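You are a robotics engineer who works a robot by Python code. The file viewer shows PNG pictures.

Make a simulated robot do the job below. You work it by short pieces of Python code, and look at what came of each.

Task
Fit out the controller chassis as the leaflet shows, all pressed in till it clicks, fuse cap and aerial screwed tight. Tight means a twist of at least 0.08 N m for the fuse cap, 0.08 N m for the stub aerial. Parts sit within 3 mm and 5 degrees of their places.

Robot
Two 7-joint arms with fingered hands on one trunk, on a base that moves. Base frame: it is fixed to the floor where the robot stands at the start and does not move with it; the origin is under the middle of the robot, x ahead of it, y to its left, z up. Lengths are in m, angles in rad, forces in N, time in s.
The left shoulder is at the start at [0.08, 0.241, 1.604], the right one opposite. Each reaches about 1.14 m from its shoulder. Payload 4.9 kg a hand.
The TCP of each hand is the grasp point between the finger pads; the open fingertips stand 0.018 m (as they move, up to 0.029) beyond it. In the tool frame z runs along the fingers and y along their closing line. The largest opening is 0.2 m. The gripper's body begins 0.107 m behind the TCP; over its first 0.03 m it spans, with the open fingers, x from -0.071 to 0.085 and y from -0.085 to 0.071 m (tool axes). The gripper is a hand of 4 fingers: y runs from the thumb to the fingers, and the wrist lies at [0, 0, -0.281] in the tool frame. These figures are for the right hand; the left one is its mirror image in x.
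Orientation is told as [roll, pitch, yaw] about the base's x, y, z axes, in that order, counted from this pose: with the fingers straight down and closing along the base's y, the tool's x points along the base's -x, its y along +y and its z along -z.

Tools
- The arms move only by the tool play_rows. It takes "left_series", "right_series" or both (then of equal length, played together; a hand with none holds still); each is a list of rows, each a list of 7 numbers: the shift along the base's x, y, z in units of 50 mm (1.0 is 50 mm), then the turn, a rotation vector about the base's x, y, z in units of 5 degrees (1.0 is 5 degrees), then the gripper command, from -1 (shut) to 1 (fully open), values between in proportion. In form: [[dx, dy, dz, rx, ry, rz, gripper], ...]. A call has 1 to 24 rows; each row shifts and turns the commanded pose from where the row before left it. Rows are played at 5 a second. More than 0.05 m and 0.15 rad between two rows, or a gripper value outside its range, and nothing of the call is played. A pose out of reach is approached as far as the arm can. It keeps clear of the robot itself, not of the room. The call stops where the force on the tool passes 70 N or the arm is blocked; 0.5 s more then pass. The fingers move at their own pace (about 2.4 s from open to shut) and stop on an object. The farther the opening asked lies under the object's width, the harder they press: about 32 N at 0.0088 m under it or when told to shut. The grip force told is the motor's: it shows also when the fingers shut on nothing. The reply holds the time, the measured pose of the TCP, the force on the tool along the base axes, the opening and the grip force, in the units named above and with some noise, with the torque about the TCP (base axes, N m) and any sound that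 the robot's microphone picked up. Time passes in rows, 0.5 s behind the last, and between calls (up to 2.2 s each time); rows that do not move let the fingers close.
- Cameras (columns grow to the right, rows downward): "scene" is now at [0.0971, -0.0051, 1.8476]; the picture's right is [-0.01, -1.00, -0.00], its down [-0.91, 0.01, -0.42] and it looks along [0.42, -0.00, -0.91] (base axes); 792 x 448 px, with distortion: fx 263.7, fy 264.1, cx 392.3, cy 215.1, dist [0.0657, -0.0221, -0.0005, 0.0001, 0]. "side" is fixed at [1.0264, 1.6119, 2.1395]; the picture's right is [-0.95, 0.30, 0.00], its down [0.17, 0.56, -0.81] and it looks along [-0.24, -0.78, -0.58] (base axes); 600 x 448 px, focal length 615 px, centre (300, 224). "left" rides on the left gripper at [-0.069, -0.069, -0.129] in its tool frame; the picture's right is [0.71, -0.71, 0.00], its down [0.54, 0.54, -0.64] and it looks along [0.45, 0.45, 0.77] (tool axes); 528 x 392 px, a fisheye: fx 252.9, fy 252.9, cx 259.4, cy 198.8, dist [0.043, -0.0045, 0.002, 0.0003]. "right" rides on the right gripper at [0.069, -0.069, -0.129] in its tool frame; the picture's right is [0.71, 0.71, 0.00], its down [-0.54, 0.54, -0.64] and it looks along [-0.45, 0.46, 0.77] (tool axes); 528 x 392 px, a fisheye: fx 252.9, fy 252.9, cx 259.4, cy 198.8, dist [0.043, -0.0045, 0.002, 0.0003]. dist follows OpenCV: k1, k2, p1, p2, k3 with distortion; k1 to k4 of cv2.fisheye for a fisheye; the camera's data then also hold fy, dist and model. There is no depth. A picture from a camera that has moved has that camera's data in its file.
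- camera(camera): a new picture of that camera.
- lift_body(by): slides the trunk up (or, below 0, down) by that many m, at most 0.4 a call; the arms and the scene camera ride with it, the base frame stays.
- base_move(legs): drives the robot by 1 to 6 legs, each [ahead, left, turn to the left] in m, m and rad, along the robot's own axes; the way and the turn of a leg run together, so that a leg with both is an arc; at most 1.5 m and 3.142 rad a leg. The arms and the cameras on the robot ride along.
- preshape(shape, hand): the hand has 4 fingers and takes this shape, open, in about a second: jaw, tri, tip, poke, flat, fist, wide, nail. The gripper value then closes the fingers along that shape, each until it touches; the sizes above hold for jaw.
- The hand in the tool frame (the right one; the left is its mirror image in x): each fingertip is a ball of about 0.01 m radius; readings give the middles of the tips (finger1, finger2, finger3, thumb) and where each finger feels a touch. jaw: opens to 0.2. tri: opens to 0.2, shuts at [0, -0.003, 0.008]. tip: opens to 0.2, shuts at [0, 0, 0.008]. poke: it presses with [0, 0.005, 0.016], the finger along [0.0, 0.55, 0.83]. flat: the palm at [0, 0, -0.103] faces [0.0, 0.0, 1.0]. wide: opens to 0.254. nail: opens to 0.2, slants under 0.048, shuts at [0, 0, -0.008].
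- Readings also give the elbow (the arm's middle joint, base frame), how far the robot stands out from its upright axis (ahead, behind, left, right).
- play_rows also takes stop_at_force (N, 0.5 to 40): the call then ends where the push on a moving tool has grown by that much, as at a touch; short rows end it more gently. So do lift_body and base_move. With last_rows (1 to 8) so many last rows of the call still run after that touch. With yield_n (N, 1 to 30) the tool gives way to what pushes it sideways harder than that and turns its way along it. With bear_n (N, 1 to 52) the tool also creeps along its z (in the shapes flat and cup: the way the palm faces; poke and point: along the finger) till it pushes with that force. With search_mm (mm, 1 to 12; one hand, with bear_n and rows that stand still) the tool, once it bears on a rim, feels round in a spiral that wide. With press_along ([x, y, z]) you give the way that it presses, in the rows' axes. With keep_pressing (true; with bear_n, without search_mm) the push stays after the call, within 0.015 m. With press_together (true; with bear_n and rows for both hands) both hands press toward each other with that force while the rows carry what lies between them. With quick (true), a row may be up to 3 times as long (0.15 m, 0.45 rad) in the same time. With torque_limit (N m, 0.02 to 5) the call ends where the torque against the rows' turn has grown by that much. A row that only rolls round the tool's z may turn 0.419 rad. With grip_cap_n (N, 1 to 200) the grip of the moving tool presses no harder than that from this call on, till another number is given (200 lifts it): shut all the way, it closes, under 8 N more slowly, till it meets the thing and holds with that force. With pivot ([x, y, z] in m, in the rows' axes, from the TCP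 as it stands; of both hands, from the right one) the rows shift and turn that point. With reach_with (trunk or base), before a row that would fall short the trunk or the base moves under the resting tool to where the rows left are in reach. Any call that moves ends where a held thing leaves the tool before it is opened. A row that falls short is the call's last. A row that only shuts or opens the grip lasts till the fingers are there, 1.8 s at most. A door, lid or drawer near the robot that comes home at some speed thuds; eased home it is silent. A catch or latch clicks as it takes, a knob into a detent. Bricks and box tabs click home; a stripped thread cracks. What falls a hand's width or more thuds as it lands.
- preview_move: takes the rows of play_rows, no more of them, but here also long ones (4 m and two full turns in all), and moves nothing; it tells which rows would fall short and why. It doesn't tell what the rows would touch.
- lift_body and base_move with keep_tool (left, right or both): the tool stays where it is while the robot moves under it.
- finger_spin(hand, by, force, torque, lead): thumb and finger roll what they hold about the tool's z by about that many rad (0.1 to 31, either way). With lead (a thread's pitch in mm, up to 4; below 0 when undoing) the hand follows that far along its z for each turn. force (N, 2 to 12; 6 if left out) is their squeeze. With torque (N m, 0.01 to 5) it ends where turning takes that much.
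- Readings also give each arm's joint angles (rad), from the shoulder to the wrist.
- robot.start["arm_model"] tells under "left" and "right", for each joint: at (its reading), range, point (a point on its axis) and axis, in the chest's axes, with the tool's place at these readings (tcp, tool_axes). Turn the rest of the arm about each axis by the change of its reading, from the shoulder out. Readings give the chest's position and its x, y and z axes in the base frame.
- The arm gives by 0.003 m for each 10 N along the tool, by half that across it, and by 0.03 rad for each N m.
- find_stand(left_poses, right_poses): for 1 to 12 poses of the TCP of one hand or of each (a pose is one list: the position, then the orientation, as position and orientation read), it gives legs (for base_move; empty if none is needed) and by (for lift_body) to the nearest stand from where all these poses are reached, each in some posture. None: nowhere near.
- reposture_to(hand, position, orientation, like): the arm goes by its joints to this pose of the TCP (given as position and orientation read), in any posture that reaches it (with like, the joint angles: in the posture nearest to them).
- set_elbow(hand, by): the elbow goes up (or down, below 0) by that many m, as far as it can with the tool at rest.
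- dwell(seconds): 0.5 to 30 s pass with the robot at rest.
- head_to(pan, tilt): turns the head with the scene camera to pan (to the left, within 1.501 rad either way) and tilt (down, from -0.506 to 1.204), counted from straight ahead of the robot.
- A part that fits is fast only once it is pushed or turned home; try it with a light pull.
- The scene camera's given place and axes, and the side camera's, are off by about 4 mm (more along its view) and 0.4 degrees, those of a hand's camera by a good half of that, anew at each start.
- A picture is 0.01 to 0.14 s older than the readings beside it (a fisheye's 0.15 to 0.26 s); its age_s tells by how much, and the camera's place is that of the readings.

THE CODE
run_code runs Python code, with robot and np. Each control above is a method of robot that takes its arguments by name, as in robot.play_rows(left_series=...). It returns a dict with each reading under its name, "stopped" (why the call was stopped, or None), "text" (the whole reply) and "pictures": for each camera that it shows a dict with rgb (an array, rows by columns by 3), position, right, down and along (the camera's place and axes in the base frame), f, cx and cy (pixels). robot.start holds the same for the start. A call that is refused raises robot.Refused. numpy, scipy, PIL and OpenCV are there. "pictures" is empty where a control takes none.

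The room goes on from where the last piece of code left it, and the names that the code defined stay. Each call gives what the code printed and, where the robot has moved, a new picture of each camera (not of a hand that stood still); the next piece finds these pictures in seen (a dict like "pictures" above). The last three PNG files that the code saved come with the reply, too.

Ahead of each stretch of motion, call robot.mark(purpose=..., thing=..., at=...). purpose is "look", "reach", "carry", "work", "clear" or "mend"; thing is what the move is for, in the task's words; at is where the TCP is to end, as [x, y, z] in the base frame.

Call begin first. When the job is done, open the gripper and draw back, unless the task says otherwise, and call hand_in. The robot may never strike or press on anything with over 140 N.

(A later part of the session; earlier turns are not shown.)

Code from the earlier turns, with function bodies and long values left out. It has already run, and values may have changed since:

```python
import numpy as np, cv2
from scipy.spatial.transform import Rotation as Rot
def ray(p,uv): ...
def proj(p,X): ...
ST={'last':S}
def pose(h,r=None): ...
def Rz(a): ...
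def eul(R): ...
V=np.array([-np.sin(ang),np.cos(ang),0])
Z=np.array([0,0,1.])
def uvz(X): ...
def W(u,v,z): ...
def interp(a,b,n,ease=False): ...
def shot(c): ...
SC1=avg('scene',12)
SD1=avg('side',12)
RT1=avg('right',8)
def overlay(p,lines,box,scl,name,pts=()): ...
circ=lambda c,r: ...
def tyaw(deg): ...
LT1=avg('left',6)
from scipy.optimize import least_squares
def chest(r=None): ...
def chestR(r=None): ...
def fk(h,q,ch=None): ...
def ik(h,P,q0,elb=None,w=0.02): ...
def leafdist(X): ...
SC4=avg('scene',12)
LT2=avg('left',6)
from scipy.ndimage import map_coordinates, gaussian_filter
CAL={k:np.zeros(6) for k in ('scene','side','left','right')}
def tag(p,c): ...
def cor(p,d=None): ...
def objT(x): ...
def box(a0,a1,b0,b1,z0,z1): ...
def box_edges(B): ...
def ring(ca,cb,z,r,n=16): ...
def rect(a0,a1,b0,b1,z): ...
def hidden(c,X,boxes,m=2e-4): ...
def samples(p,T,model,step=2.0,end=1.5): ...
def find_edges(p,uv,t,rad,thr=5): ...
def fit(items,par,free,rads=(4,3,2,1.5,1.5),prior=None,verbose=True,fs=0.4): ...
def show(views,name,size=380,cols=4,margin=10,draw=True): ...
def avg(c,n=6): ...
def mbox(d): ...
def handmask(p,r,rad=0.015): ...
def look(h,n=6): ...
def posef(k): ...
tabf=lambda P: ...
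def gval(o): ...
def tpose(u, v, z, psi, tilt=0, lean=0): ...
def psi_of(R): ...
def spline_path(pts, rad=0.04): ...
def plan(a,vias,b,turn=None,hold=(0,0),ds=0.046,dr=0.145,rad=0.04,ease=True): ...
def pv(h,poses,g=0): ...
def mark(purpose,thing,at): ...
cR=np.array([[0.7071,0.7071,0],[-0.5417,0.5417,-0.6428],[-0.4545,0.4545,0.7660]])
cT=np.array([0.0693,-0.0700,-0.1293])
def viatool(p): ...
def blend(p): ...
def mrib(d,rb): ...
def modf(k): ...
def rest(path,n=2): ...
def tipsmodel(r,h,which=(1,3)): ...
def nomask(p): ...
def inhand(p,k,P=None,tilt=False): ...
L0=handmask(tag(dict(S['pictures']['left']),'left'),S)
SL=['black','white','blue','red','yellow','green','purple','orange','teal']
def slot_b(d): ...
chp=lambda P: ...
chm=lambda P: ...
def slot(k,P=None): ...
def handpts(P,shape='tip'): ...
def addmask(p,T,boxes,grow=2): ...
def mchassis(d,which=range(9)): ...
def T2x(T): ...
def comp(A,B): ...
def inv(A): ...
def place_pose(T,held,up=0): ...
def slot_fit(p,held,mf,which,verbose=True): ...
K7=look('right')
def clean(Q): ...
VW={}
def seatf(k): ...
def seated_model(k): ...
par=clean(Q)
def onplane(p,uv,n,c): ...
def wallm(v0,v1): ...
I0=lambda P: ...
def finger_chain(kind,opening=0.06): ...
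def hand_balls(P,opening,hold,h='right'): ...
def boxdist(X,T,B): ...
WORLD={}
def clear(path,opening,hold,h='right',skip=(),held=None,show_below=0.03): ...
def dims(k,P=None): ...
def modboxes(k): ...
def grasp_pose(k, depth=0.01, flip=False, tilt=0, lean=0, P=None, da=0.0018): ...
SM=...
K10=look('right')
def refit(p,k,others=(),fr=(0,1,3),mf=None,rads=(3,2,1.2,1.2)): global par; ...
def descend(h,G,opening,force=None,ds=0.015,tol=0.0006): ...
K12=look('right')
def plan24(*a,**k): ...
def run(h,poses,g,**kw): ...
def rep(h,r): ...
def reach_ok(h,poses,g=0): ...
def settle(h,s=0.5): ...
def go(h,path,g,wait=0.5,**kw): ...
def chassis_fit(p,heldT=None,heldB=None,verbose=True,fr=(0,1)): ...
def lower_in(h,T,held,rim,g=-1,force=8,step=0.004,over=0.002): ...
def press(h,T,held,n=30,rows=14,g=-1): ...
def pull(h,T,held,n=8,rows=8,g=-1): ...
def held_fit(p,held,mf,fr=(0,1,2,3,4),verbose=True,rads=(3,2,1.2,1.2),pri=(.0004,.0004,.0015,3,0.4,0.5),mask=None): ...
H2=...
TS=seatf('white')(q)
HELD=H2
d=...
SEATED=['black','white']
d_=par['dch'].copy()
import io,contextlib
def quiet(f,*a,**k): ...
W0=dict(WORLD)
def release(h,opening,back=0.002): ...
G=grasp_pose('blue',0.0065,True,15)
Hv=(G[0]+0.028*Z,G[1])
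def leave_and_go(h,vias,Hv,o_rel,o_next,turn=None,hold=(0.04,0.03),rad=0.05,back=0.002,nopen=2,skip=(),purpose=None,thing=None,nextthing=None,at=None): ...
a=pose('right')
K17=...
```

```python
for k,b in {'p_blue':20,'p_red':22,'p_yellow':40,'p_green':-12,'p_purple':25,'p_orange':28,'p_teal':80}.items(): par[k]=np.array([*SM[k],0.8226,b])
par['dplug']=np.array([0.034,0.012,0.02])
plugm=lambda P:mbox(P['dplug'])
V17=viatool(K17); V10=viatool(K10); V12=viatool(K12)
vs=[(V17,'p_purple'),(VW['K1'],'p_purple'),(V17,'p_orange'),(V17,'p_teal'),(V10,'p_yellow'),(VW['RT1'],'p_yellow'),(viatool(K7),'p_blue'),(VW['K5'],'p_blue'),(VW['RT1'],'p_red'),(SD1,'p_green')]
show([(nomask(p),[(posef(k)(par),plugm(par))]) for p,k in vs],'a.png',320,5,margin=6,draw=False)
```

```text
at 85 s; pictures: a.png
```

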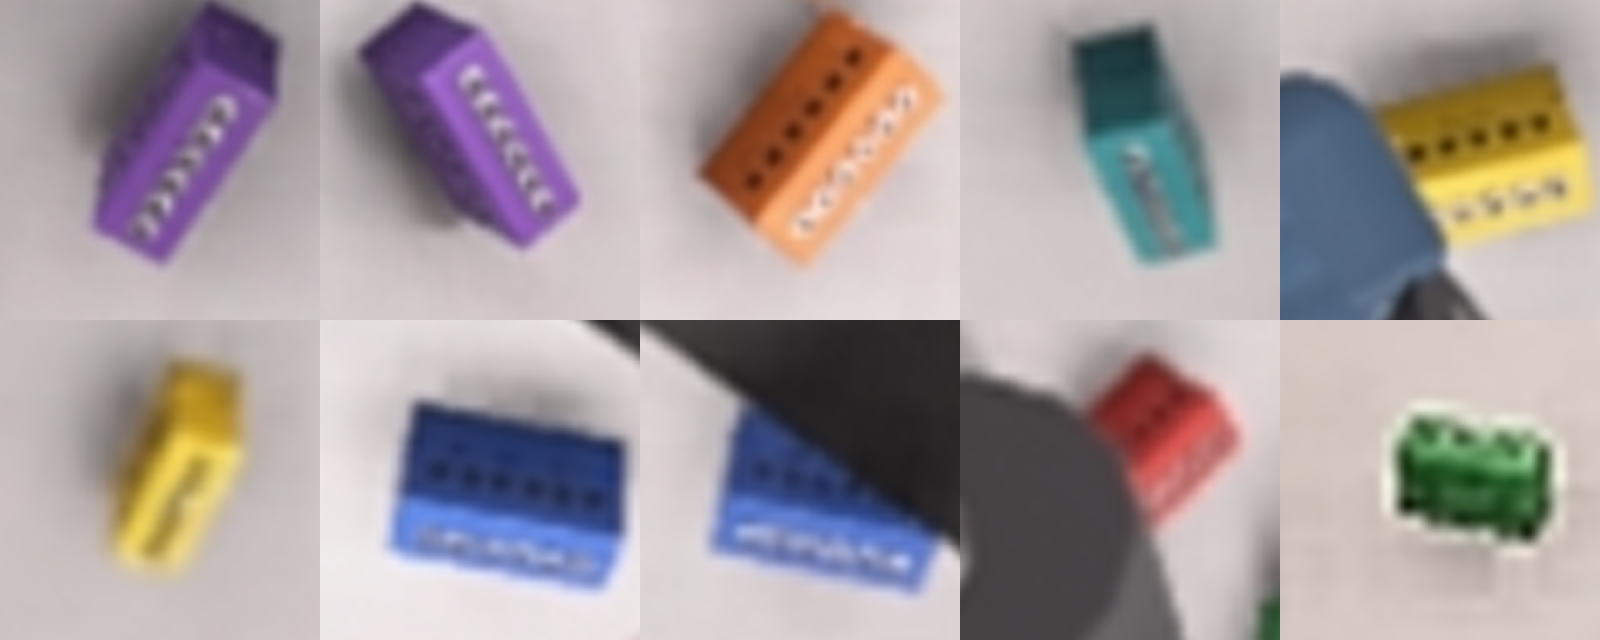

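```python
PL=['p_blue','p_red','p_yellow','p_green','p_purple','p_orange','p_teal']
V7=addmask(viatool(K7),seatf('black')(par),modboxes('black'))
PV={'p_blue':[SC4,SD1,V7,blend(LT1),blend(LT2)][:3],'p_red':[SC4,SC1,SD1,VW['RT1'],VW['RT3']],'p_yellow':[SC4,SC1,SD1,VW['RT1'],VW['RT3'],V10,V12],'p_green':[SC4,SC1,SD1,blend(L0)],'p_purple':[SC4,SC1,VW['K1'],V17,VW['K2']],'p_orange':[SC4,SC1,SD1,V17],'p_teal':[SC4,SC1,V17]}
its=[(p,posef(k),plugm) for k in PL for p in PV[k]]
par=clean(fit(its,par,{k:[0,1,3] for k in PL},rads=(5,4,3,2),verbose=False))
par=clean(fit(its,par,{**{k:[0,1,3] for k in PL},'dplug':[0,1,2]},rads=(3,2,1.5,1.2)))
show([(p,[(posef(k)(par),plugm(par))]) for k in PL for p in PV[k][-3:]],'a.png',200,7,margin=4)
for k in PL: WORLD[k]=(posef(k)(par),plugm(par)[1])
G=grasp_pose('blue',0.0065,True,15); clear([G],0.076,False,skip=['blue']); _=clear([G],0.06,True,skip=['blue'])
```

```text
res [(18, 0.62), (21, 0.37), (69, 0.15), (18, 0.09), (18, 0.1), (15, 0.15), (15, 0.1), (15, 0.32), (15, 0.26), (15, 0.46), (34, 0.22), (26, 0.22), (45, 0.23), (40, 0.19), (15, 0.1), (12, 0.1), (18, 0.17), (3, 0.35), (15, 0.18), (15, 0.21), (64, 0.21), (75, 0.27), (53, 0.69), (18, 0.28), (14, 0.17), (15, 0.28), (71, 0.13), (15, 0.1), (15, 0.23), (50, 0.14)]
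p_blue [ 0.3131  0.4714  0.8226 29.3197] sd [0.0002 0.0002 0.8627]
p_red [ 0.3641 -0.3108  0.8226 28.7866] sd [0.0004 0.0004 2.0749]
p_yellow [ 0.7917 -0.2405  0.8226 44.5775] sd [0.0002 0.0002 0.6368]
p_green [  0.749    0.2031   0.8226 -15.0832] sd [0.0008 0.0006 2.8506]
p_purple [ 0.6411 -0.0829  0.8226 28.8266] sd [0.0001 0.0001 0.3598]
p_orange [ 0.4787 -0.0564  0.8226 30.0813] sd [0.0001 0.0001 0.6108]
p_teal [ 0.671   0.0582  0.8226 76.8839] sd [0.0002 0.0003 0.6539]
dplug [0.0355 0.0138 0.021 ] sd [0.0002 0.0001 0.0001]
clear: {'table': 0.0253}
clear: {'p_purple': 0.0039, 'orange': 0.0115, 'table': 0.0148}
at 85 s; pictures: a.png
```

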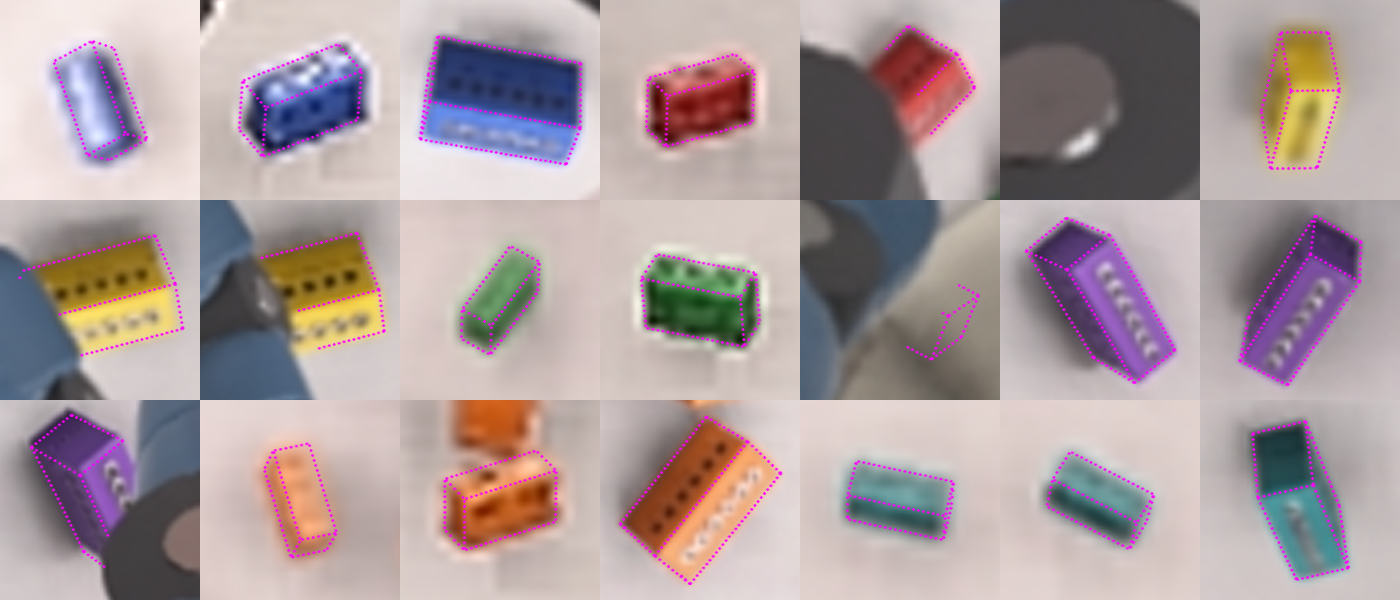

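```python
def take(h,k,gp,opening,ds=0.012,tol=0.0007,refit_kw={},cap=None,mf=None):
    G=gp(); r=run(h,rest(plan(pose(h),[],G,ds=ds),3),gval(opening))
    K=look(h); refit(K,k,mf=mf,**refit_kw); G=gp(); a=pose(h); e=a[1].T@(G[0]-a[0]); print('   to go (tool)',e,'dpsi %.1f'%(psi_of(G[1])-psi_of(a[1])))
    assert np.linalg.norm(e)<0.005
    kw={'grip_cap_n':cap} if cap else {}
    if abs(e[0])>tol or abs(e[1])>0.0015 or abs(e[2])>0.0015:
        b=(a[0]+a[1]@e*0.85,a[1]); r=run(h,[a,b,b,b,b],[gval(opening)]*2+[-1,-1],**kw)
    else: r=run(h,[a,a,a],-1,**kw)
    K2=look(h); refit(K2,k,mf=mf,**refit_kw); held=comp(inv(K2['tool']),posef(k)(par)); print('   after closing, off (tool)',a[1].T@(gp()[0]-pose(h)[0]))
    return held,K,K2
HELD,K18,K19=take('right','blue',lambda:grasp_pose('blue',0.0065,True,15),0.076)
print(ST['last']['right_fingertips'])
```

```text
t 86.8 uvz [ 0.5653 -0.1041  0.8846] psi 23.1 z [-0.241 -0.104 -0.965] F [-0.3 -0.7  0.2] mean [-0.4  0.1  0.3] T [ 0.05 -0.02 -0.02] open 0.0764 grip 0.1
blue [  0.5644  -0.11     0.825  113.0976] -> [  0.5641  -0.1087   0.825  113.2482] [(181, 0.16)]
   to go (tool) [ 0.0007 -0.0019  0.0007] dpsi 0.1
t 89.1 uvz [ 0.565  -0.1081  0.8837] psi 23.1 z [-0.241 -0.104 -0.965] F [ 1.1 -0.5  0.3] mean [-0.1  0.1  0.2] T [-0.02  0.02  0.01] open 0.0583 grip 32.2
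   | right_touch: [-, [-0.0006, 0.0312, 0.0073], -, [-0.0005, -0.0303, 0.0078]]
blue [  0.5641  -0.1087   0.825  113.2482] -> [  0.564   -0.1101   0.825  113.3529] [(147, 0.18)]
   after closing, off (tool) [-0.0002  0.0003 -0.0005]
[[0.1291, -0.0006, -0.0003], [-0.0007, 0.0384, 0.0084], [-0.1269, 0.0001, 0.0013], [0.0001, -0.0364, 0.0071]]
at 89 s; pictures: scene, right, side
```

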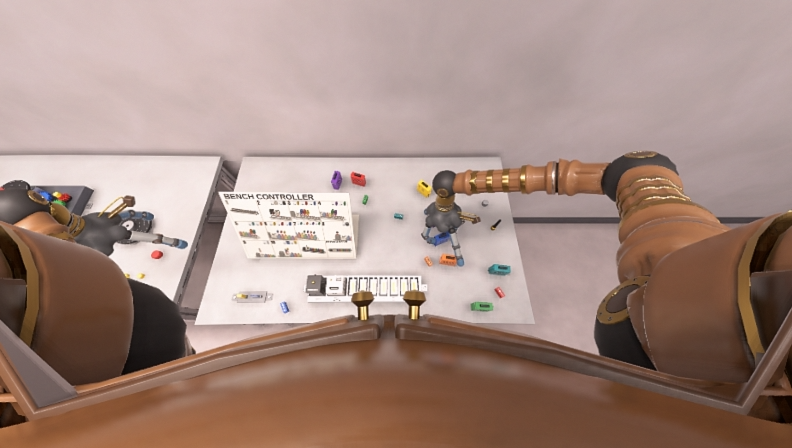

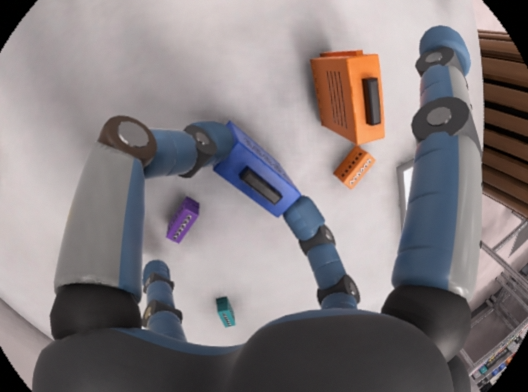

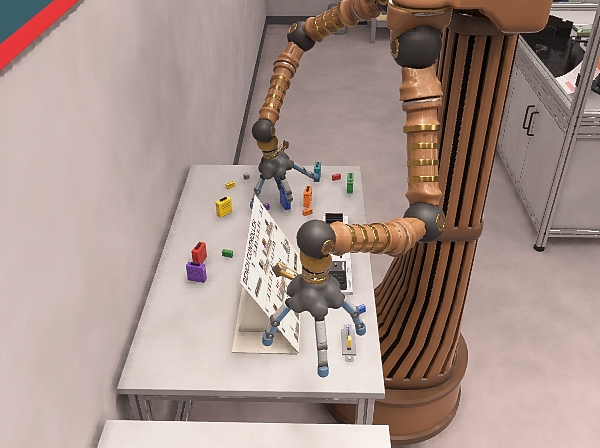

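```python
import re,ast
def cmd(h):
    t=robot.preview_move(**{h+'_series':[[0,0,0,0,0,0,0]]})['text']; F=np.array(ast.literal_eval(re.search(r'\(base frame\): (\[\[.*?\]\])',t).group(1)))
    L=np.array(ST['last'][h+'_fingertips']); Rm=Rot.align_vectors(F-F.mean(0),L-L.mean(0))[0].as_matrix(); p=F.mean(0)-Rm@L.mean(0)
    return p,Rm
def delta(h):
    c=cmd(h); m=pose(h); print('   delta',(uvz(m[0]-c[0])*1000).round(1),'rot',uvz(Rot.from_matrix(m[1]@c[1].T).as_rotvec()).round(3)); return c
c=delta('right'); delta('left')
a=(c[0],pose('right')[1]); H=place_pose(seatf('blue')(par),HELD,0.0213+0.008)
path=plan24(a,[a[0]+0.10*Z,W(0.40,0.08,0.995),H[0]+0.06*Z-0.01*V],H,turn=-113,hold=(0.06,0.06),rad=0.06)
o=clear(path,0.06,True,skip=['blue'],held=(HELD,modboxes('blue')[0])); assert min(o.values())>0.002
mark('carry','blue module',H[0]-0.029*Z)
K20=go('right',path,-1); delta('right')
def hover_meas(h,K,k,held):
    held=held_fit(K,held,modf(k)); Th=comp(K['tool'],held); q,pm,mf=chassis_fit(K,Th,modboxes(k)); TS=seatf(k)(q)
    print('module-slot',T2x(Th)-T2x(TS)); return held,TS
HELD,TS=hover_meas('right',K20,'blue',HELD)
```

```text
delta [-0.1 -1.1 -0.2] rot [-0.005  0.006  0.002]
   delta [ 0.5  2.2 -0.7] rot [-0.003  0.004 -0.004]
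clear: {'p_purple': 0.0034, 'chassis': 0.008, 'orange': 0.0118, 'table': 0.0142, 'white': 0.0146, 'black': 0.0248}
t 93.4 uvz [0.3824 0.2294 0.9271] psi -90.0 z [-0.007  0.257 -0.966] F [ 0.  -0.1 -0.7] mean None T [ 0.01 -0.01  0.02] open 0.0588 grip 32.5
   | right_touch: [-, [0.0003, 0.0325, 0.0069], -, [-0.0002, -0.0308, 0.0073]]
   err [ 0.001  -0.0015  0.0006] q [0.972, 0.374, -2.3, 1.976, 0.323, -1.454, 1.414] elbow [ 0.31 -0.25  1.18]
   delta [ 0.6 -0.9  0.2] rot [-0.002  0.004  0.003]
held [ 0.3808  0.2306  0.8661  0.3107 -0.2854  0.2226] change [-0.     -0.0001 -0.0001 -0.134   0.017   0.    ] [(146, 0.16)]
chassis shift [-0.0003 -0.0002  0.      0.    ] [(1180, 0.47)]
module-slot [ 0.0011 -0.0017  0.0297  0.2271 -0.2684  0.2226]
at 94 s; pictures: scene, right, side
```

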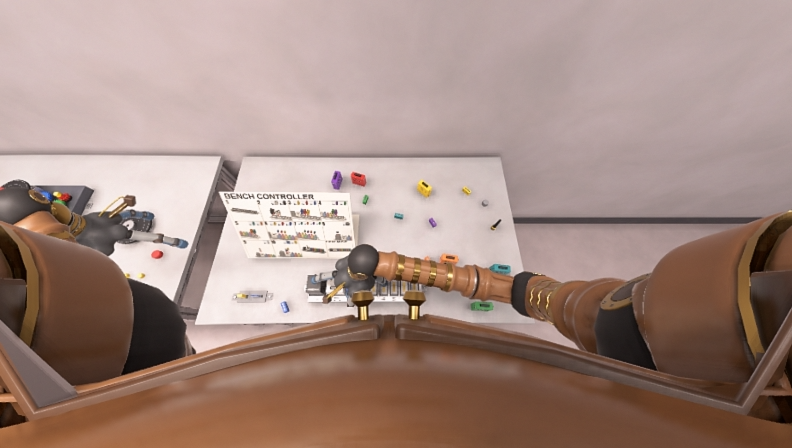

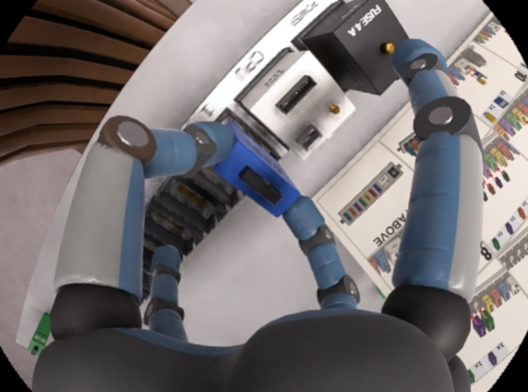

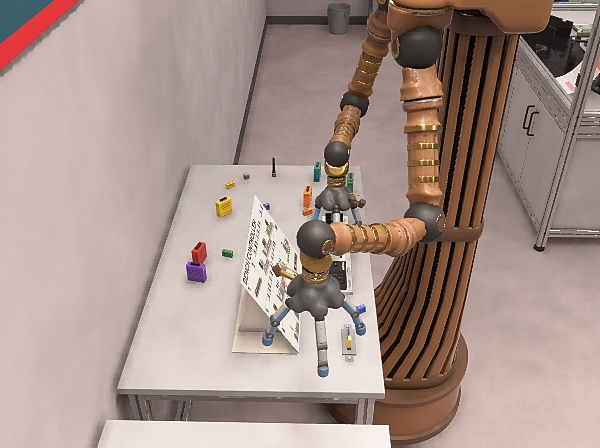

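```python
def lower_in(h,T,held,rim,g=-1,force=8,step=0.004,over=0.002,gap=0.0025,tol=0.0006):
    m=pose(h); c=cmd(h); a=((m[0]+c[0])/2,m[1]); P1=place_pose(T,held,rim+gap)
    if np.linalg.norm(Rot.from_matrix(P1[1]@a[1].T).as_rotvec())<0.009: P1=(P1[0]+(comp(P1,held)[0]-comp((P1[0],a[1]),held)[0]),a[1])
    r=run(h,[a]+interp(a,P1,max(2,int(np.ceil(np.linalg.norm(a[0]-P1[0])/0.006))))+[P1]*2,g)
    a=pose(h); d=T2x(comp(a,held))-T2x(T); print('   over rim',d); delta(h)
    e=-W(d[0],d[1],0); e=e*0.7 if np.linalg.norm(e)>tol else e*0
    b=(a[0]+e,a[1]); P2=(b[0]-(d[2]+over)*Z,a[1])
    path=[a]+([b,b] if e.any() else [])+interp(b,P2,int(np.ceil((d[2]+over)/step)))
    r=run(h,path,g,stop_at_force=force); d=T2x(comp(pose(h),held))-T2x(T); print('   part-seat',d); return d
mark('work','blue module',place_pose(TS,HELD)[0])
d=lower_in('right',TS,HELD,0.0213,over=-0.001)
```

```text
t 94.7 uvz [0.3823 0.2308 0.9215] psi -90.5 z [-0.002  0.259 -0.966] F [ 0.2  1.4 -1.7] mean [ 0.7  0.  -1.2] T [ 0.02  0.01 -0.02] open 0.0588 grip 31.7
   | right_touch: [-, [0.0001, 0.0321, 0.0077], -, [-0.0004, -0.0305, 0.0076]]
   over rim [ 0.0009  0.      0.024  -0.3457 -0.2111  0.2225]
   delta [ 1.2 -1.2  0.5] rot [-0.001  0.003 -0.003]
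t 97.0 uvz [0.381  0.2318 0.9031] psi -90.4 z [-0.002  0.258 -0.966] F [ 1. -1. -1.] mean None T [-0.01 -0.07  0.05] open 0.0591 grip 32.1
   | right_touch: [-, [0.0004, 0.0313, 0.0068], -, [0.0004, -0.0299, 0.0069]]
   | stopped in row 8 (right hand): the force on the tool changed by as much as was asked; the commanded pose now lies on the row's line, as far along as the tool got
   part-seat [-0.0004  0.0009  0.0056 -0.2462 -0.2686  0.1673]
at 97 s; pictures: scene, right, side
```

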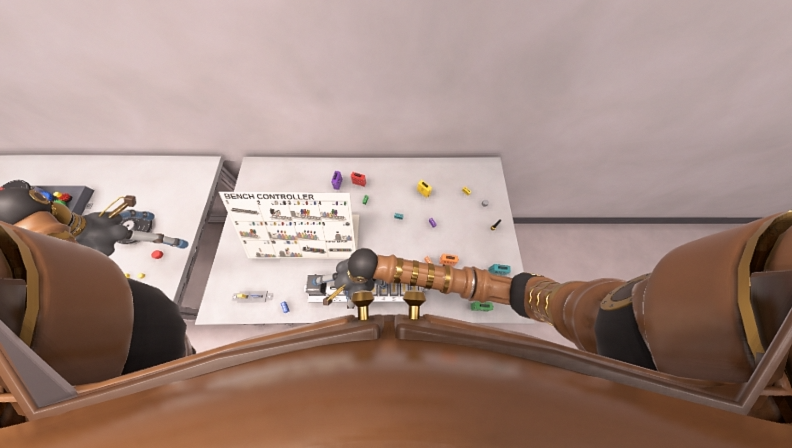

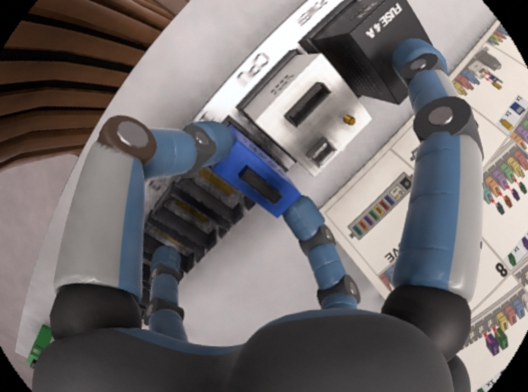

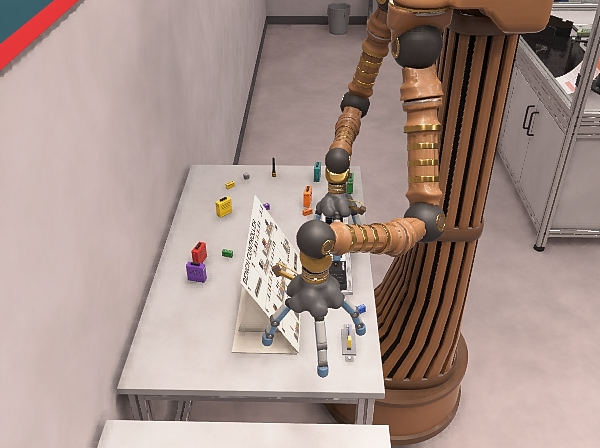

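```python
r,d=press('right',TS,HELD,n=26,rows=13)
if 'snap' in str(r.get('heard')): r,d=pull('right',TS,HELD,n=6)
```

```text
t 99.7 uvz [0.3804 0.2323 0.895 ] psi -90.5 z [-0.004  0.27  -0.963] F [-0.3 -5.1 23.8] mean [ 1.  -3.8 19.4] T [ 0.25  0.02 -0.01] open 0.0611 grip 32.2
   | right_touch: [[0.1246, 0.0032, 0.0134], [-0.0003, 0.0327, 0.0075], -, [0.0, -0.03, 0.0062]]
   | heard: snap
   part-seat [-0.0011  0.0022 -0.0024 -0.3713  0.4195  0.331 ]
t 101.5 uvz [0.3798 0.2307 0.8981] psi -90.4 z [-0.     0.254 -0.967] F [ 3.3 -1.9 -6.5] mean [ 2.4 -0.6 -3.2] T [-0.02 -0.16 -0.06] open 0.0596 grip 32.4
   | right_touch: [-, [0.0004, 0.0327, 0.0071], -, [0.0004, -0.0294, 0.0057]]
   part-seat [-0.0015 -0.0004  0.0006 -0.2188 -0.498   0.057 ]
at 102 s; pictures: scene, right, side
```

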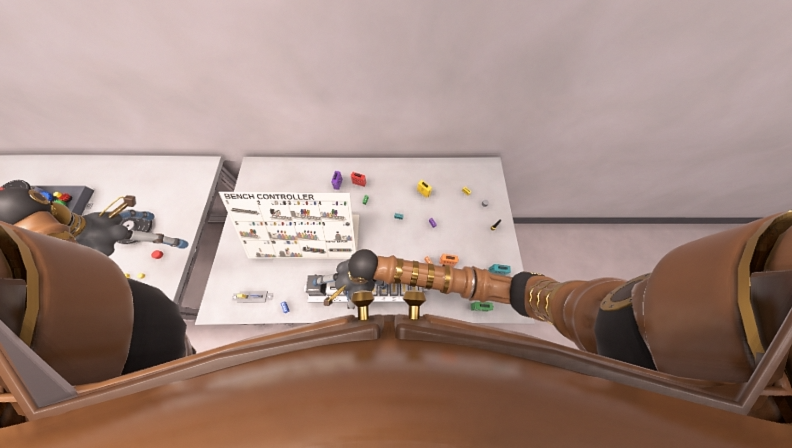

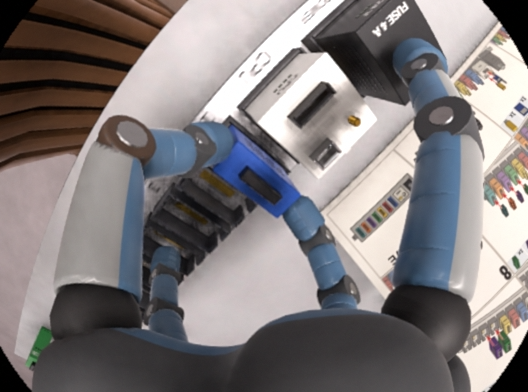

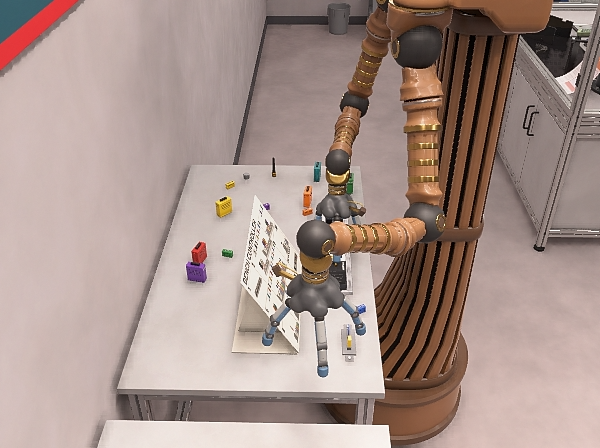

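```python
SEATED.append('blue'); WORLD['blue']=(seatf('blue')(par),modboxes('blue'))
def leave_and_go(h,vias,Hv,o_rel,o_next,turn=None,hold=(0.04,0.03),rad=0.05,back=0.0015,skip=(),thing=None,nextthing=None,at=None,minclear=0.003,gh=-1,zopen=0.03):
    m=pose(h); a=(cmd(h)[0],m[1]); b=(a[0]-back*Z,a[1])
    path=plan24(m,vias,Hv,turn=turn,hold=hold,rad=rad); o=clear(path,max(o_rel,o_next),False,h,skip=skip)
    assert min(o.values())>minclear and reach_ok(h,[a]+path[1:])
    mark('clear',thing,vias[0]); r=run(h,[a,b,b],[gh,gval(o_rel)]) if back else run(h,[a,a],gval(o_rel))
    a=(cmd(h)[0],pose(h)[1]); path=plan24(a,vias,Hv,turn=turn,hold=hold,rad=rad)
    zs=np.array([p[0][2] for p in path[:-1]])-a[0][2]; g=[gval(o_rel) if (zs[:i+1].max()<zopen) else gval(o_next) for i in range(len(zs))]
    mark('reach',nextthing,at if at is not None else Hv[0]); r=run(h,path,g)
    if r['stopped']: return None
    K=settle(h); print('   err',uvz(pose(h)[0]-Hv[0]),'q',ST['last'][h+'_joint angles'],'elbow',uvz(ST['last'][h+'_elbow']).round(2)); return K
K21=look('right')
gp=lambda:grasp_pose('yellow',0.0065,False,12.5); G=gp(); o1=clear([G],0.076,False,skip=['yellow']); o2=clear([G],0.06,True,skip=['yellow'])
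assert min(o1.values())>0.004 and min(o2.values())>0.002
Hv=(G[0]+0.028*Z,G[1]); a=pose('right')
K22=leave_and_go('right',[a[0]+0.085*Z,W(0.45,0.05,0.985),Hv[0]+0.06*Z],Hv,0.074,0.076,turn=46,thing='blue module',nextthing='yellow module',at=G[0],skip=['blue'])
refit(K22,'yellow')
show([(viatool(K22),[(posef('yellow')(par),modf('yellow')(par))])],'a.png',500,margin=12)
```

```text
clear: {'p_teal': 0.0126}
clear: {'table': 0.0197, 'p_teal': 0.0295}
clear: {'chassis': 0.0062, 'yellow': 0.0178, 'white': 0.0205, 'black': 0.0206}
t 103.2 uvz [0.3794 0.2308 0.8983] psi -90.4 z [-0.006  0.258 -0.966] F [-0.2 -0.1  0. ] mean None T [ 0.    0.02 -0.02] open 0.0759 grip 0.1
t 106.9 uvz [ 0.7903 -0.0545  0.9138] psi -44.0 z [ 0.157 -0.152 -0.976] F [ 0.7  0.2 -0.3] mean None T [0.01 0.01 0.04] open 0.0775 grip 0.0
   err [ 0.0006 -0.0025  0.0015] q [0.623, 0.944, -1.861, 1.461, 0.726, -1.325, 0.293] elbow [ 0.51 -0.33  1.33]
yellow [   0.7918   -0.0518    0.825  -134.3579] -> [   0.7916   -0.0521    0.825  -134.5362] [(246, 0.21)]
at 107 s; pictures: scene, right, side, a.png
```

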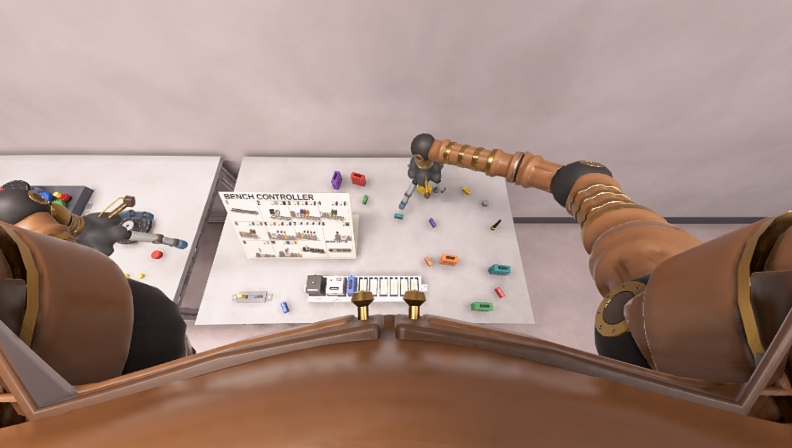

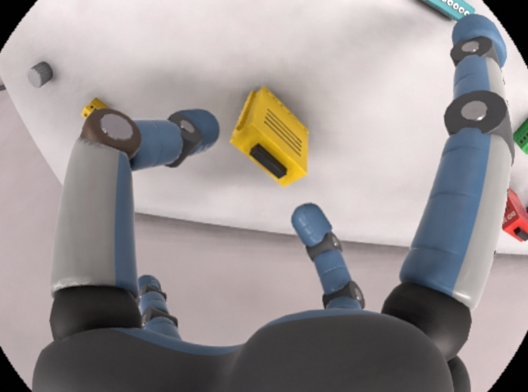

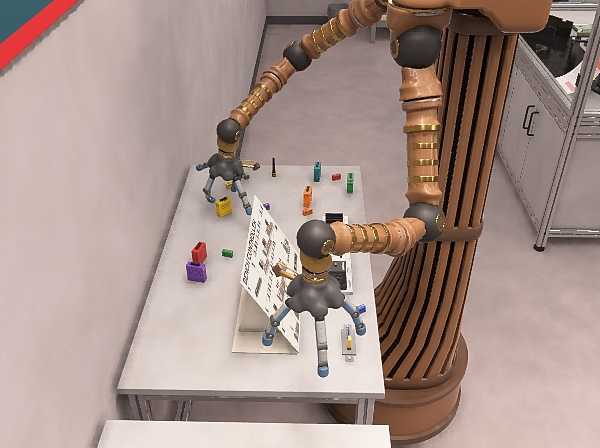

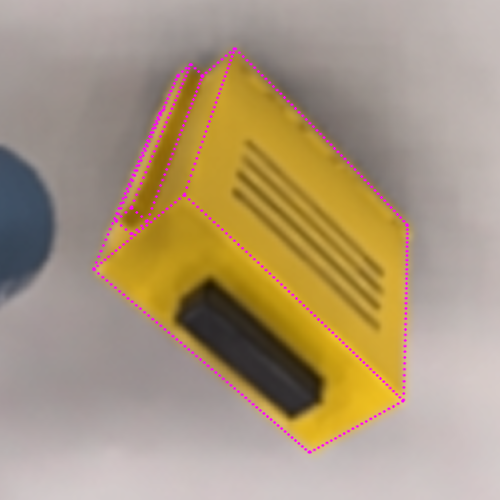

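```python
def midpose(h,f=0.6):
    m=pose(h); c=cmd(h); return (m[0]*(1-f)+c[0]*f,m[1])
def take(h,k,gp,opening,ds=0.012,tol=0.0008,refit_kw={},cap=None,mf=None,ytol=0.0018):
    G=gp(); r=run(h,rest(plan(midpose(h),[],G,ds=ds),3),gval(opening))
    K=look(h); refit(K,k,mf=mf,**refit_kw); G=gp(); a=pose(h); e=a[1].T@(G[0]-a[0]); print('   to go (tool)',e,'dpsi %.1f'%(psi_of(G[1])-psi_of(a[1]))); delta(h)
    assert np.linalg.norm(e)<0.005
    kw={'grip_cap_n':cap} if cap else {}
    if abs(e[0])>tol or abs(e[1])>ytol or abs(e[2])>0.0015:
        b=(a[0]+a[1]@e*0.7,a[1]); r=run(h,[a,b,b,b,b],[gval(opening)]*2+[-1,-1],**kw)
    else: r=run(h,[a,a,a],-1,**kw)
    K2=look(h); refit(K2,k,mf=mf,**refit_kw); held=comp(inv(K2['tool']),posef(k)(par)); print('   after closing, off (tool)',a[1].T@(gp()[0]-pose(h)[0]))
    return held,K,K2
def carry_mod(h,k,held,vias,turn,lift=0.10,hold=(0.06,0.06),name=None):
    a=(cmd(h)[0],pose(h)[1]); H=place_pose(seatf(k)(par),held,0.0213+0.008)
    path=plan24(a,[a[0]+lift*Z]+vias+[H[0]+0.06*Z-0.005*V],H,turn=turn,hold=hold,rad=0.06)
    o=clear(path,0.06,True,h,skip=[k],held=(held,modboxes(k)[0])); assert min(o.values())>0.002
    mark('carry',name or k+' module',H[0]-0.029*Z)
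    K=go(h,path,-1); delta(h); return K
HELD,K23,K24=take('right','yellow',gp,0.076)
assert 0.055<ST['last']['right_opening']<0.063
K25=carry_mod('right','yellow',HELD,[W(0.45,0.03,0.99)],134)
HELD,TS=hover_meas('right',K25,'yellow',HELD)
```

```text
t 109.0 uvz [ 0.7884 -0.052   0.8845] psi -44.3 z [ 0.156 -0.152 -0.976] F [0.3 0.9 0. ] mean [ 0.4 -0.1  0. ] T [-0.01 -0.03 -0.01] open 0.0775 grip 0.0
yellow [   0.7916   -0.0521    0.825  -134.5362] -> [   0.7904   -0.0528    0.825  -134.7853] [(281, 0.31)]
   to go (tool) [-0.0002 -0.001   0.0004] dpsi -0.5
   delta [-0.9 -0.8  0.9] rot [-0.001 -0.007  0.005]
t 110.9 uvz [ 0.7884 -0.0519  0.8841] psi -44.3 z [ 0.156 -0.152 -0.976] F [-0.2 -0.3 -1.1] mean [-0.  0.  0.] T [ 0.01  0.04 -0.02] open 0.0596 grip 32.3
   | right_touch: [-, [0.0, 0.0311, 0.0064], -, [0.0002, -0.0301, 0.0066]]
yellow [   0.7904   -0.0528    0.825  -134.7853] -> [   0.7911   -0.052     0.825  -134.5301] [(228, 0.3)]
   after closing, off (tool) [-0.0004  0.      0.    ]
clear: {'chassis': 0.008, 'table': 0.0191, 'p_teal': 0.029}
t 115.6 uvz [0.3805 0.1541 0.9268] psi 90.2 z [-0.005  0.208 -0.978] F [ 0.6  0.1 -0.8] mean None T [-0.02 -0.03  0.01] open 0.0594 grip 31.8
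   | right_touch: [-, [-0.0011, 0.0312, 0.0072], -, [0.0005, -0.0296, 0.0069]]
   err [-0.0012 -0.0005 -0.0003] q [0.199, 1.145, -2.416, 2.082, 0.557, -1.009, -0.796] elbow [ 0.59 -0.21  1.39]
   delta [-1.3 -1.  -0.7] rot [-0.002  0.     0.   ]
held [ 0.3783  0.1553  0.8652 -0.0404 -0.4021  0.3346] change [-0.0001  0.0001  0.0004  0.3049 -0.01    0.    ] [(234, 0.42)]
chassis shift [ 0.0003 -0.0008  0.      0.    ] [(1478, 0.49)]
module-slot [-0.002   0.      0.0294  0.315  -0.4121  0.3346]
at 116 s; pictures: scene, right, side
```

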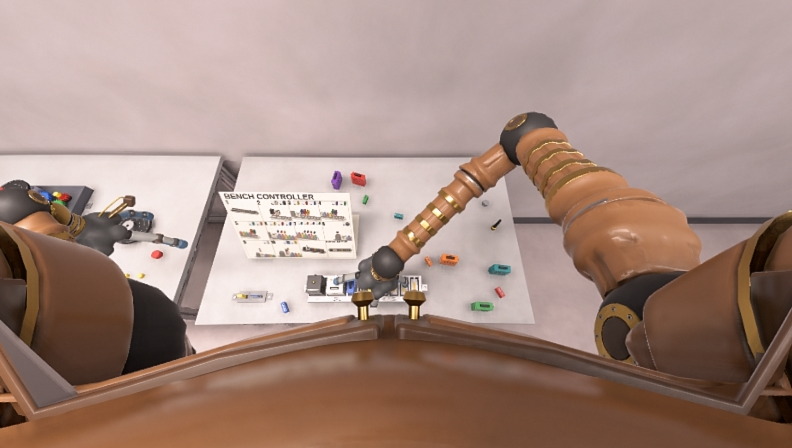

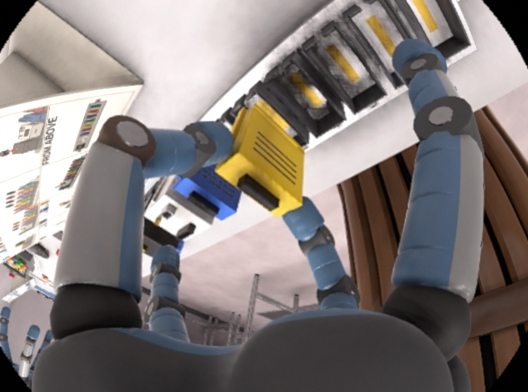

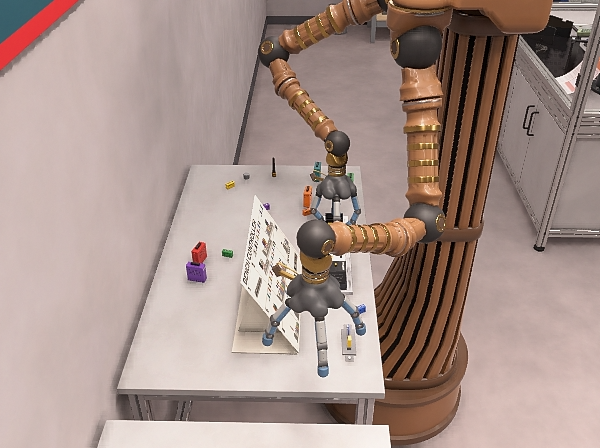

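```python
def seat_mod(h,k,TS,held,name=None,n=26):
    mark('work',name or k+' module',place_pose(TS,held)[0])
    d=lower_in(h,TS,held,0.0213,over=-0.001)
    if d[2]>0.016: print('ON RIM'); return False
    r,d=press(h,TS,held,n=n,rows=12 if d[2]<0.009 else 15)
    if 'snap' not in str(r.get('heard')): print('NO SNAP'); return False
    r,d=pull(h,TS,held,n=6)
    ok=d[2]<0.004 and r[h+'_contact_force'][2]<-3.5; print('holds',ok)
    if ok: SEATED.append(k); WORLD[k]=(seatf(k)(par),modboxes(k))
    return ok
seat_mod('right','yellow',TS,HELD)
```

```text
t 117.0 uvz [0.383  0.153  0.9194] psi 89.6 z [ 0.002  0.217 -0.976] F [-1.2 -0.2 -0.6] mean [ 0.2  0.  -1.1] T [-0.03  0.01 -0.02] open 0.0594 grip 32.2
   | right_touch: [-, [-0.0009, 0.0315, 0.0064], -, [0.0001, -0.0297, 0.0072]]
   over rim [ 0.0009 -0.0002  0.0221 -0.2746 -0.0691 -0.002 ]
   delta [ 0.2 -0.6 -1.8] rot [-0.001 -0.006 -0.009]
t 119.4 uvz [0.3812 0.1525 0.9029] psi 89.5 z [ 0.004  0.217 -0.976] F [0.6 1.  0. ] mean None T [ 0.02 -0.05 -0.02] open 0.0599 grip 32.4
   | right_touch: [-, [0.0, 0.0318, 0.007], -, [0.0001, -0.0313, 0.0077]]
   | stopped in row 8 (right hand): the force on the tool changed by as much as was asked; the commanded pose now lies on the row's line, as far along as the tool got
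   part-seat [-0.0008 -0.0007  0.0056 -0.2995 -0.0693 -0.1139]
t 121.9 uvz [0.3828 0.1532 0.8944] psi 89.7 z [ 0.003  0.219 -0.976] F [-0.7 -2.4 23.2] mean [-0.5 -2.2 18.5] T [-0.02  0.   -0.01] open 0.0611 grip 32.0
   | right_touch: [-, [-0.0016, 0.0311, 0.0058], -, [0.0003, -0.0318, 0.0071]]
   | heard: snap
   part-seat [ 0.0008  0.0001 -0.0029 -0.1278  0.0453 -0.114 ]
t 123.9 uvz [0.3817 0.1522 0.8983] psi 89.7 z [ 0.003  0.216 -0.976] F [ 0.1 -0.4 -6.3] mean [-0.6 -0.  -4.2] T [-0.02 -0.02  0.02] open 0.0596 grip 32.0
   | right_touch: [-, [-0.0004, 0.0308, 0.006], -, [0.0, -0.0296, 0.0074]]
   part-seat [-0.0003 -0.001   0.001  -0.1849 -0.1266 -0.1138]
holds True
at 124 s; pictures: scene, right, side
```

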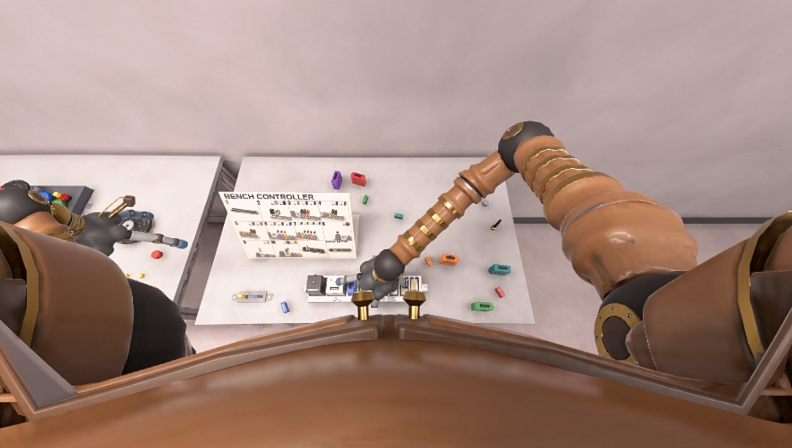

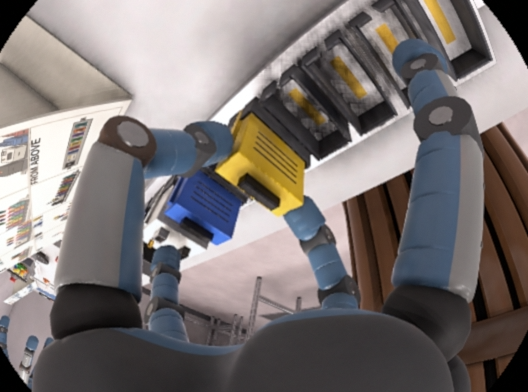

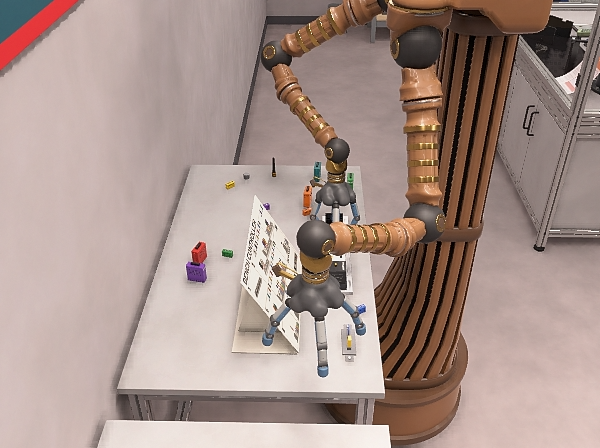

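```python
cRL=cR*np.array([[1,-1,1],[-1,1,1],[-1,1,1]])
cTs={'right':cT.copy(),'left':cT*np.array([-1,1,1])}; cRs={'right':cR,'left':cRL}
print(np.array([L0['right'],L0['down'],L0['along']])@L0['tool'][1],cRL)
def viatool(p):
    q=dict(p); o,R=p['tool']; h=p['cam']; q['position']=o+R@cTs[h]; q['right'],q['down'],q['along']=cRs[h]@R.T; return q
def toolcam(p,h,d):
    q=dict(p); q['position']=cTs[h]; q['right'],q['down'],q['along']=cRs[h]; q['cam']=h; q.pop('fl',None); return cor(q,d)
def finger_edges(p,d):
    c=toolcam(p,'right',d); g=gaussian_filter(p['rgb'].astype(np.float32),(0.8,0.8,0))
    E=cv2.Canny(g.astype(np.uint8),40,80); yy,xx=np.nonzero(E); uv=np.c_[xx,yy].astype(float)
    gx=cv2.Sobel(g,-1,1,0)[yy,xx]; gy=cv2.Sobel(g,-1,0,1)[yy,xx]; th=0.5*np.arctan2(2*(gx*gy).sum(1),(gx**2-gy**2).sum(1)); t=np.c_[-np.sin(th),np.cos(th)]
    m,n,w=find_edges(c,uv,t,1.0); D=ray(c,m); X,rr=hand_balls((np.zeros(3),np.eye(3)),0.2,True); X=X[:72]; rr=rr[:72]
    ch=np.array([[0.11,0.008],[0.108,-0.0205],[0.092,-0.06],[0.055,-0.12]]); A=[]
    for e in ((1,0),(-1,0),(0,1),(0,-1)):
        for j in range(3):
            for s in np.linspace(0,1,15):
                if j==2 and s>0.6: continue
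                q=ch[j]*(1-s)+ch[j+1]*s; A.append([e[0]*q[0],e[1]*q[0],q[1]])
    A=np.array(A)-c['position']; al=D@A.T; dist=np.sqrt(np.maximum((A**2).sum(1)[None]-al**2,0)); j=dist.argmin(1); i=np.arange(len(D)); dd=dist[i,j]
    ok=(dd<0.0145)&(w>0.3); dep=al[i,j]-np.sqrt(np.maximum(0.012**2-dd**2,0))
    return (c['position']+D*dep[:,None])[ok],t[ok],m[ok]
Xf,tf,mf_=finger_edges(RT1,CAL['right']); print(len(Xf))
def fit_mount(p,h,X,t,d0):
    d=d0.copy()
    for rad in (4,3,2,1.2,1.0):
        c=toolcam(p,h,d); m,n,w=find_edges(c,proj(c,X),t,rad); g=w>0.3
        f=lambda x:np.r_[((proj(toolcam(p,h,x),X[g])-m[g])*n[g]).sum(1),x/np.array([.004]*3+[.006]*3)]
        s=least_squares(f,d,loss='cauchy',f_scale=0.3,x_scale=0.001); d=s.x
    return d,np.median(abs(s.fun)),g.sum()
# same fingers seen by the left camera: rotate the right hand's points by -90 deg about z
XL=Xf@Rz(-np.pi/2).T; Xm=Xf*np.array([-1,1,1]); tm=tf*np.array([-1,1])
print('right',CAL['right']); 
for nm,p in (('L0',L0),('LT2',LT2),('LT1',LT1)):
    print(nm,'rot',*fit_mount(p,'left',XL,tf,np.zeros(6))); print(nm,'mir',*fit_mount(p,'left',Xm,tm,np.zeros(6)))
Xs=np.c_[-Xf[:,1],-Xf[:,0],Xf[:,2]]; print('self mirror',*fit_mount(RT1,'right',Xs,tm,CAL['right']))
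show([(nomask(p),[(posef(k)(par),modf(k)(par))]) for k in ('red','purple') for p in (SC4,SC1,SD1,viatool(K22),blend(L0))],'a.png',300,5,margin=5,draw=False)
```

```text
[[ 0.7086 -0.7057 -0.0004]
 [ 0.541   0.5437 -0.6416]
 [ 0.453   0.4545  0.7669]] [[ 0.7071 -0.7071  0.    ]
 [ 0.5417  0.5417 -0.6428]
 [ 0.4545  0.4545  0.766 ]]
3316
right [ 0.0001  0.0003  0.0033  0.0009 -0.0031 -0.0014]
L0 rot [-0.0019  0.0002  0.0027 -0.0001  0.0009  0.0021] 0.3907195086360241 1805
L0 mir [-0.0028 -0.0006  0.0027  0.0041 -0.0016  0.0034] 0.33869150765958234 2861
LT2 rot [-0.0028 -0.0005  0.003   0.0026 -0.0026  0.0025] 0.324186674941642 2047
LT2 mir [-0.0029 -0.0007  0.0027  0.0045 -0.0027  0.0035] 0.3229415648171614 2971
LT1 rot [-0.0028 -0.0005  0.0029  0.0028 -0.0031  0.0027] 0.3501275345580158 2046
LT1 mir [-0.0028 -0.0006  0.0027  0.0045 -0.0024  0.0035] 0.3395505606460181 2893
self mirror [ 0.0003  0.0004  0.0034  0.0003 -0.0018 -0.0007] 0.2916352726506185 2131
at 124 s; pictures: a.png
```

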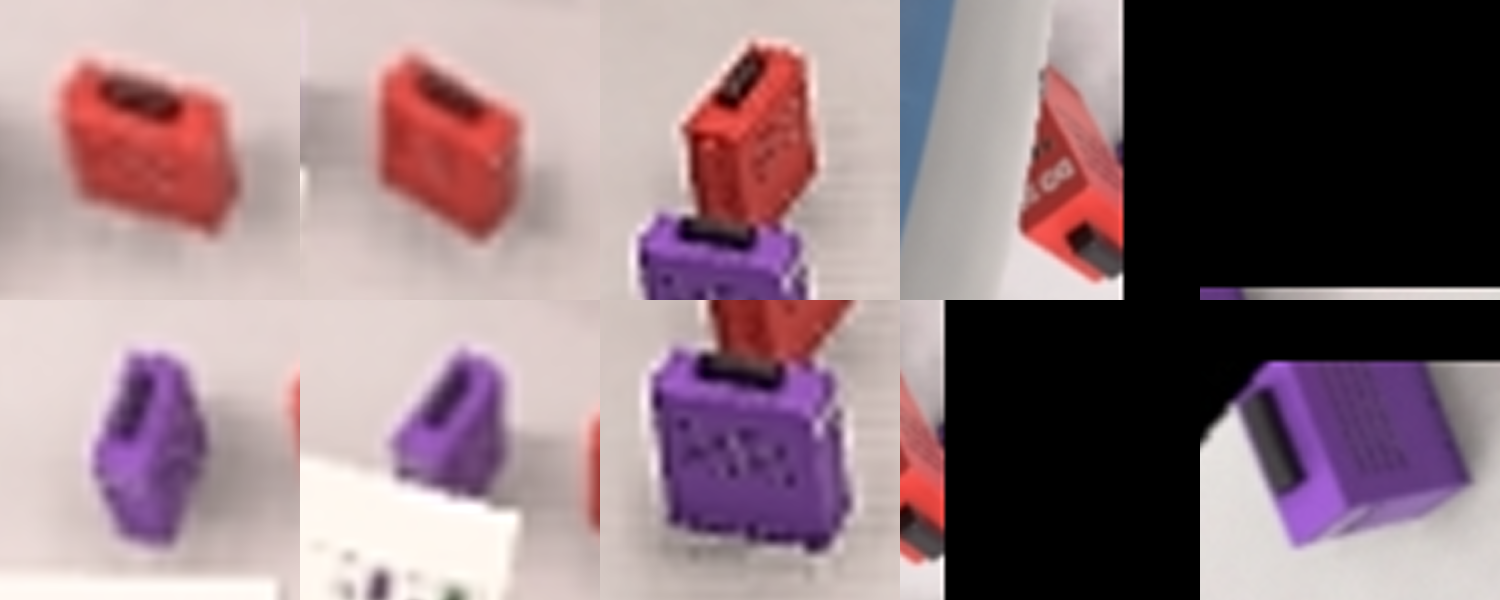

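```python
CAL['left']=np.array([-0.0028,-0.0006,0.0028,0.0035,-0.0025,0.003]); par['left']=CAL['left'].copy()
q=fit([(viatool(L0),chp,chm)],par,{'chassis':[0,1]},rads=(3,2,1.2)); print(par['chassis'])
K26=look('right')
gpG=lambda:grasp_pose('green',0.0065,False,12.5); G=gpG(); o1=clear([G],0.076,False,skip=['green']); o2=clear([G],0.06,True,skip=['green'])
assert min(o1.values())>0.004 and min(o2.values())>0.002
Hv=(G[0]+0.028*Z,G[1]); a=pose('right')
K27=leave_and_go('right',[a[0]+0.08*Z,Hv[0]+0.065*Z],Hv,0.074,0.076,turn=-92,thing='yellow module',nextthing='green module',at=G[0],skip=['yellow'])
refit(K27,'green')
show([(viatool(K27),[(posef('green')(par),modf('green')(par))])],'a.png',400,margin=12)
```

```text
res [(1314, 0.33)]
chassis [ 0.3782  0.157   0.8345 -0.0504] sd [0.0001 0.    ]
[ 0.3799  0.1562  0.8345 -0.0504]
clear: {}
clear: {'table': 0.0197}
clear: {'chassis': 0.0128, 'green': 0.0178, 'white': 0.0281}
right hand would fall short: row 5, 6, 7, 8, 9, 10, 11, 12, 13, 14, 15 (row 5: joint 3 at its end (1 is at the shoulder); short by 0.005 m and 0.017 rad; another posture of the arm reaches the last pose; with reach_with the robot looks for a place from which the rows are in reach)
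right fingertips at the last pose, as now bent (base frame): [[0.115, -0.28, 0.882], [0.233, -0.286, 0.906], [0.325, -0.36, 0.932], [0.207, -0.355, 0.906]]
Traceback (most recent call last):
  File "code63", line 8, in <module>
    K27=leave_and_go('right',[a[0]+0.08*Z,Hv[0]+0.065*Z],Hv,0.074,0.076,turn=-92,thing='yellow module',nextthing='green module',at=G[0],skip=['yellow'])
  File "code59", line 6, in leave_and_go
    assert min(o.values())>minclear and reach_ok(h,[a]+path[1:])
           ^^^^^^^^^^^^^^^^^^^^^^^^^^^^^^^^^^^^^^^^^^^^^^^^^^^^^
AssertionError
at 124 s; pictures: scene, side
```

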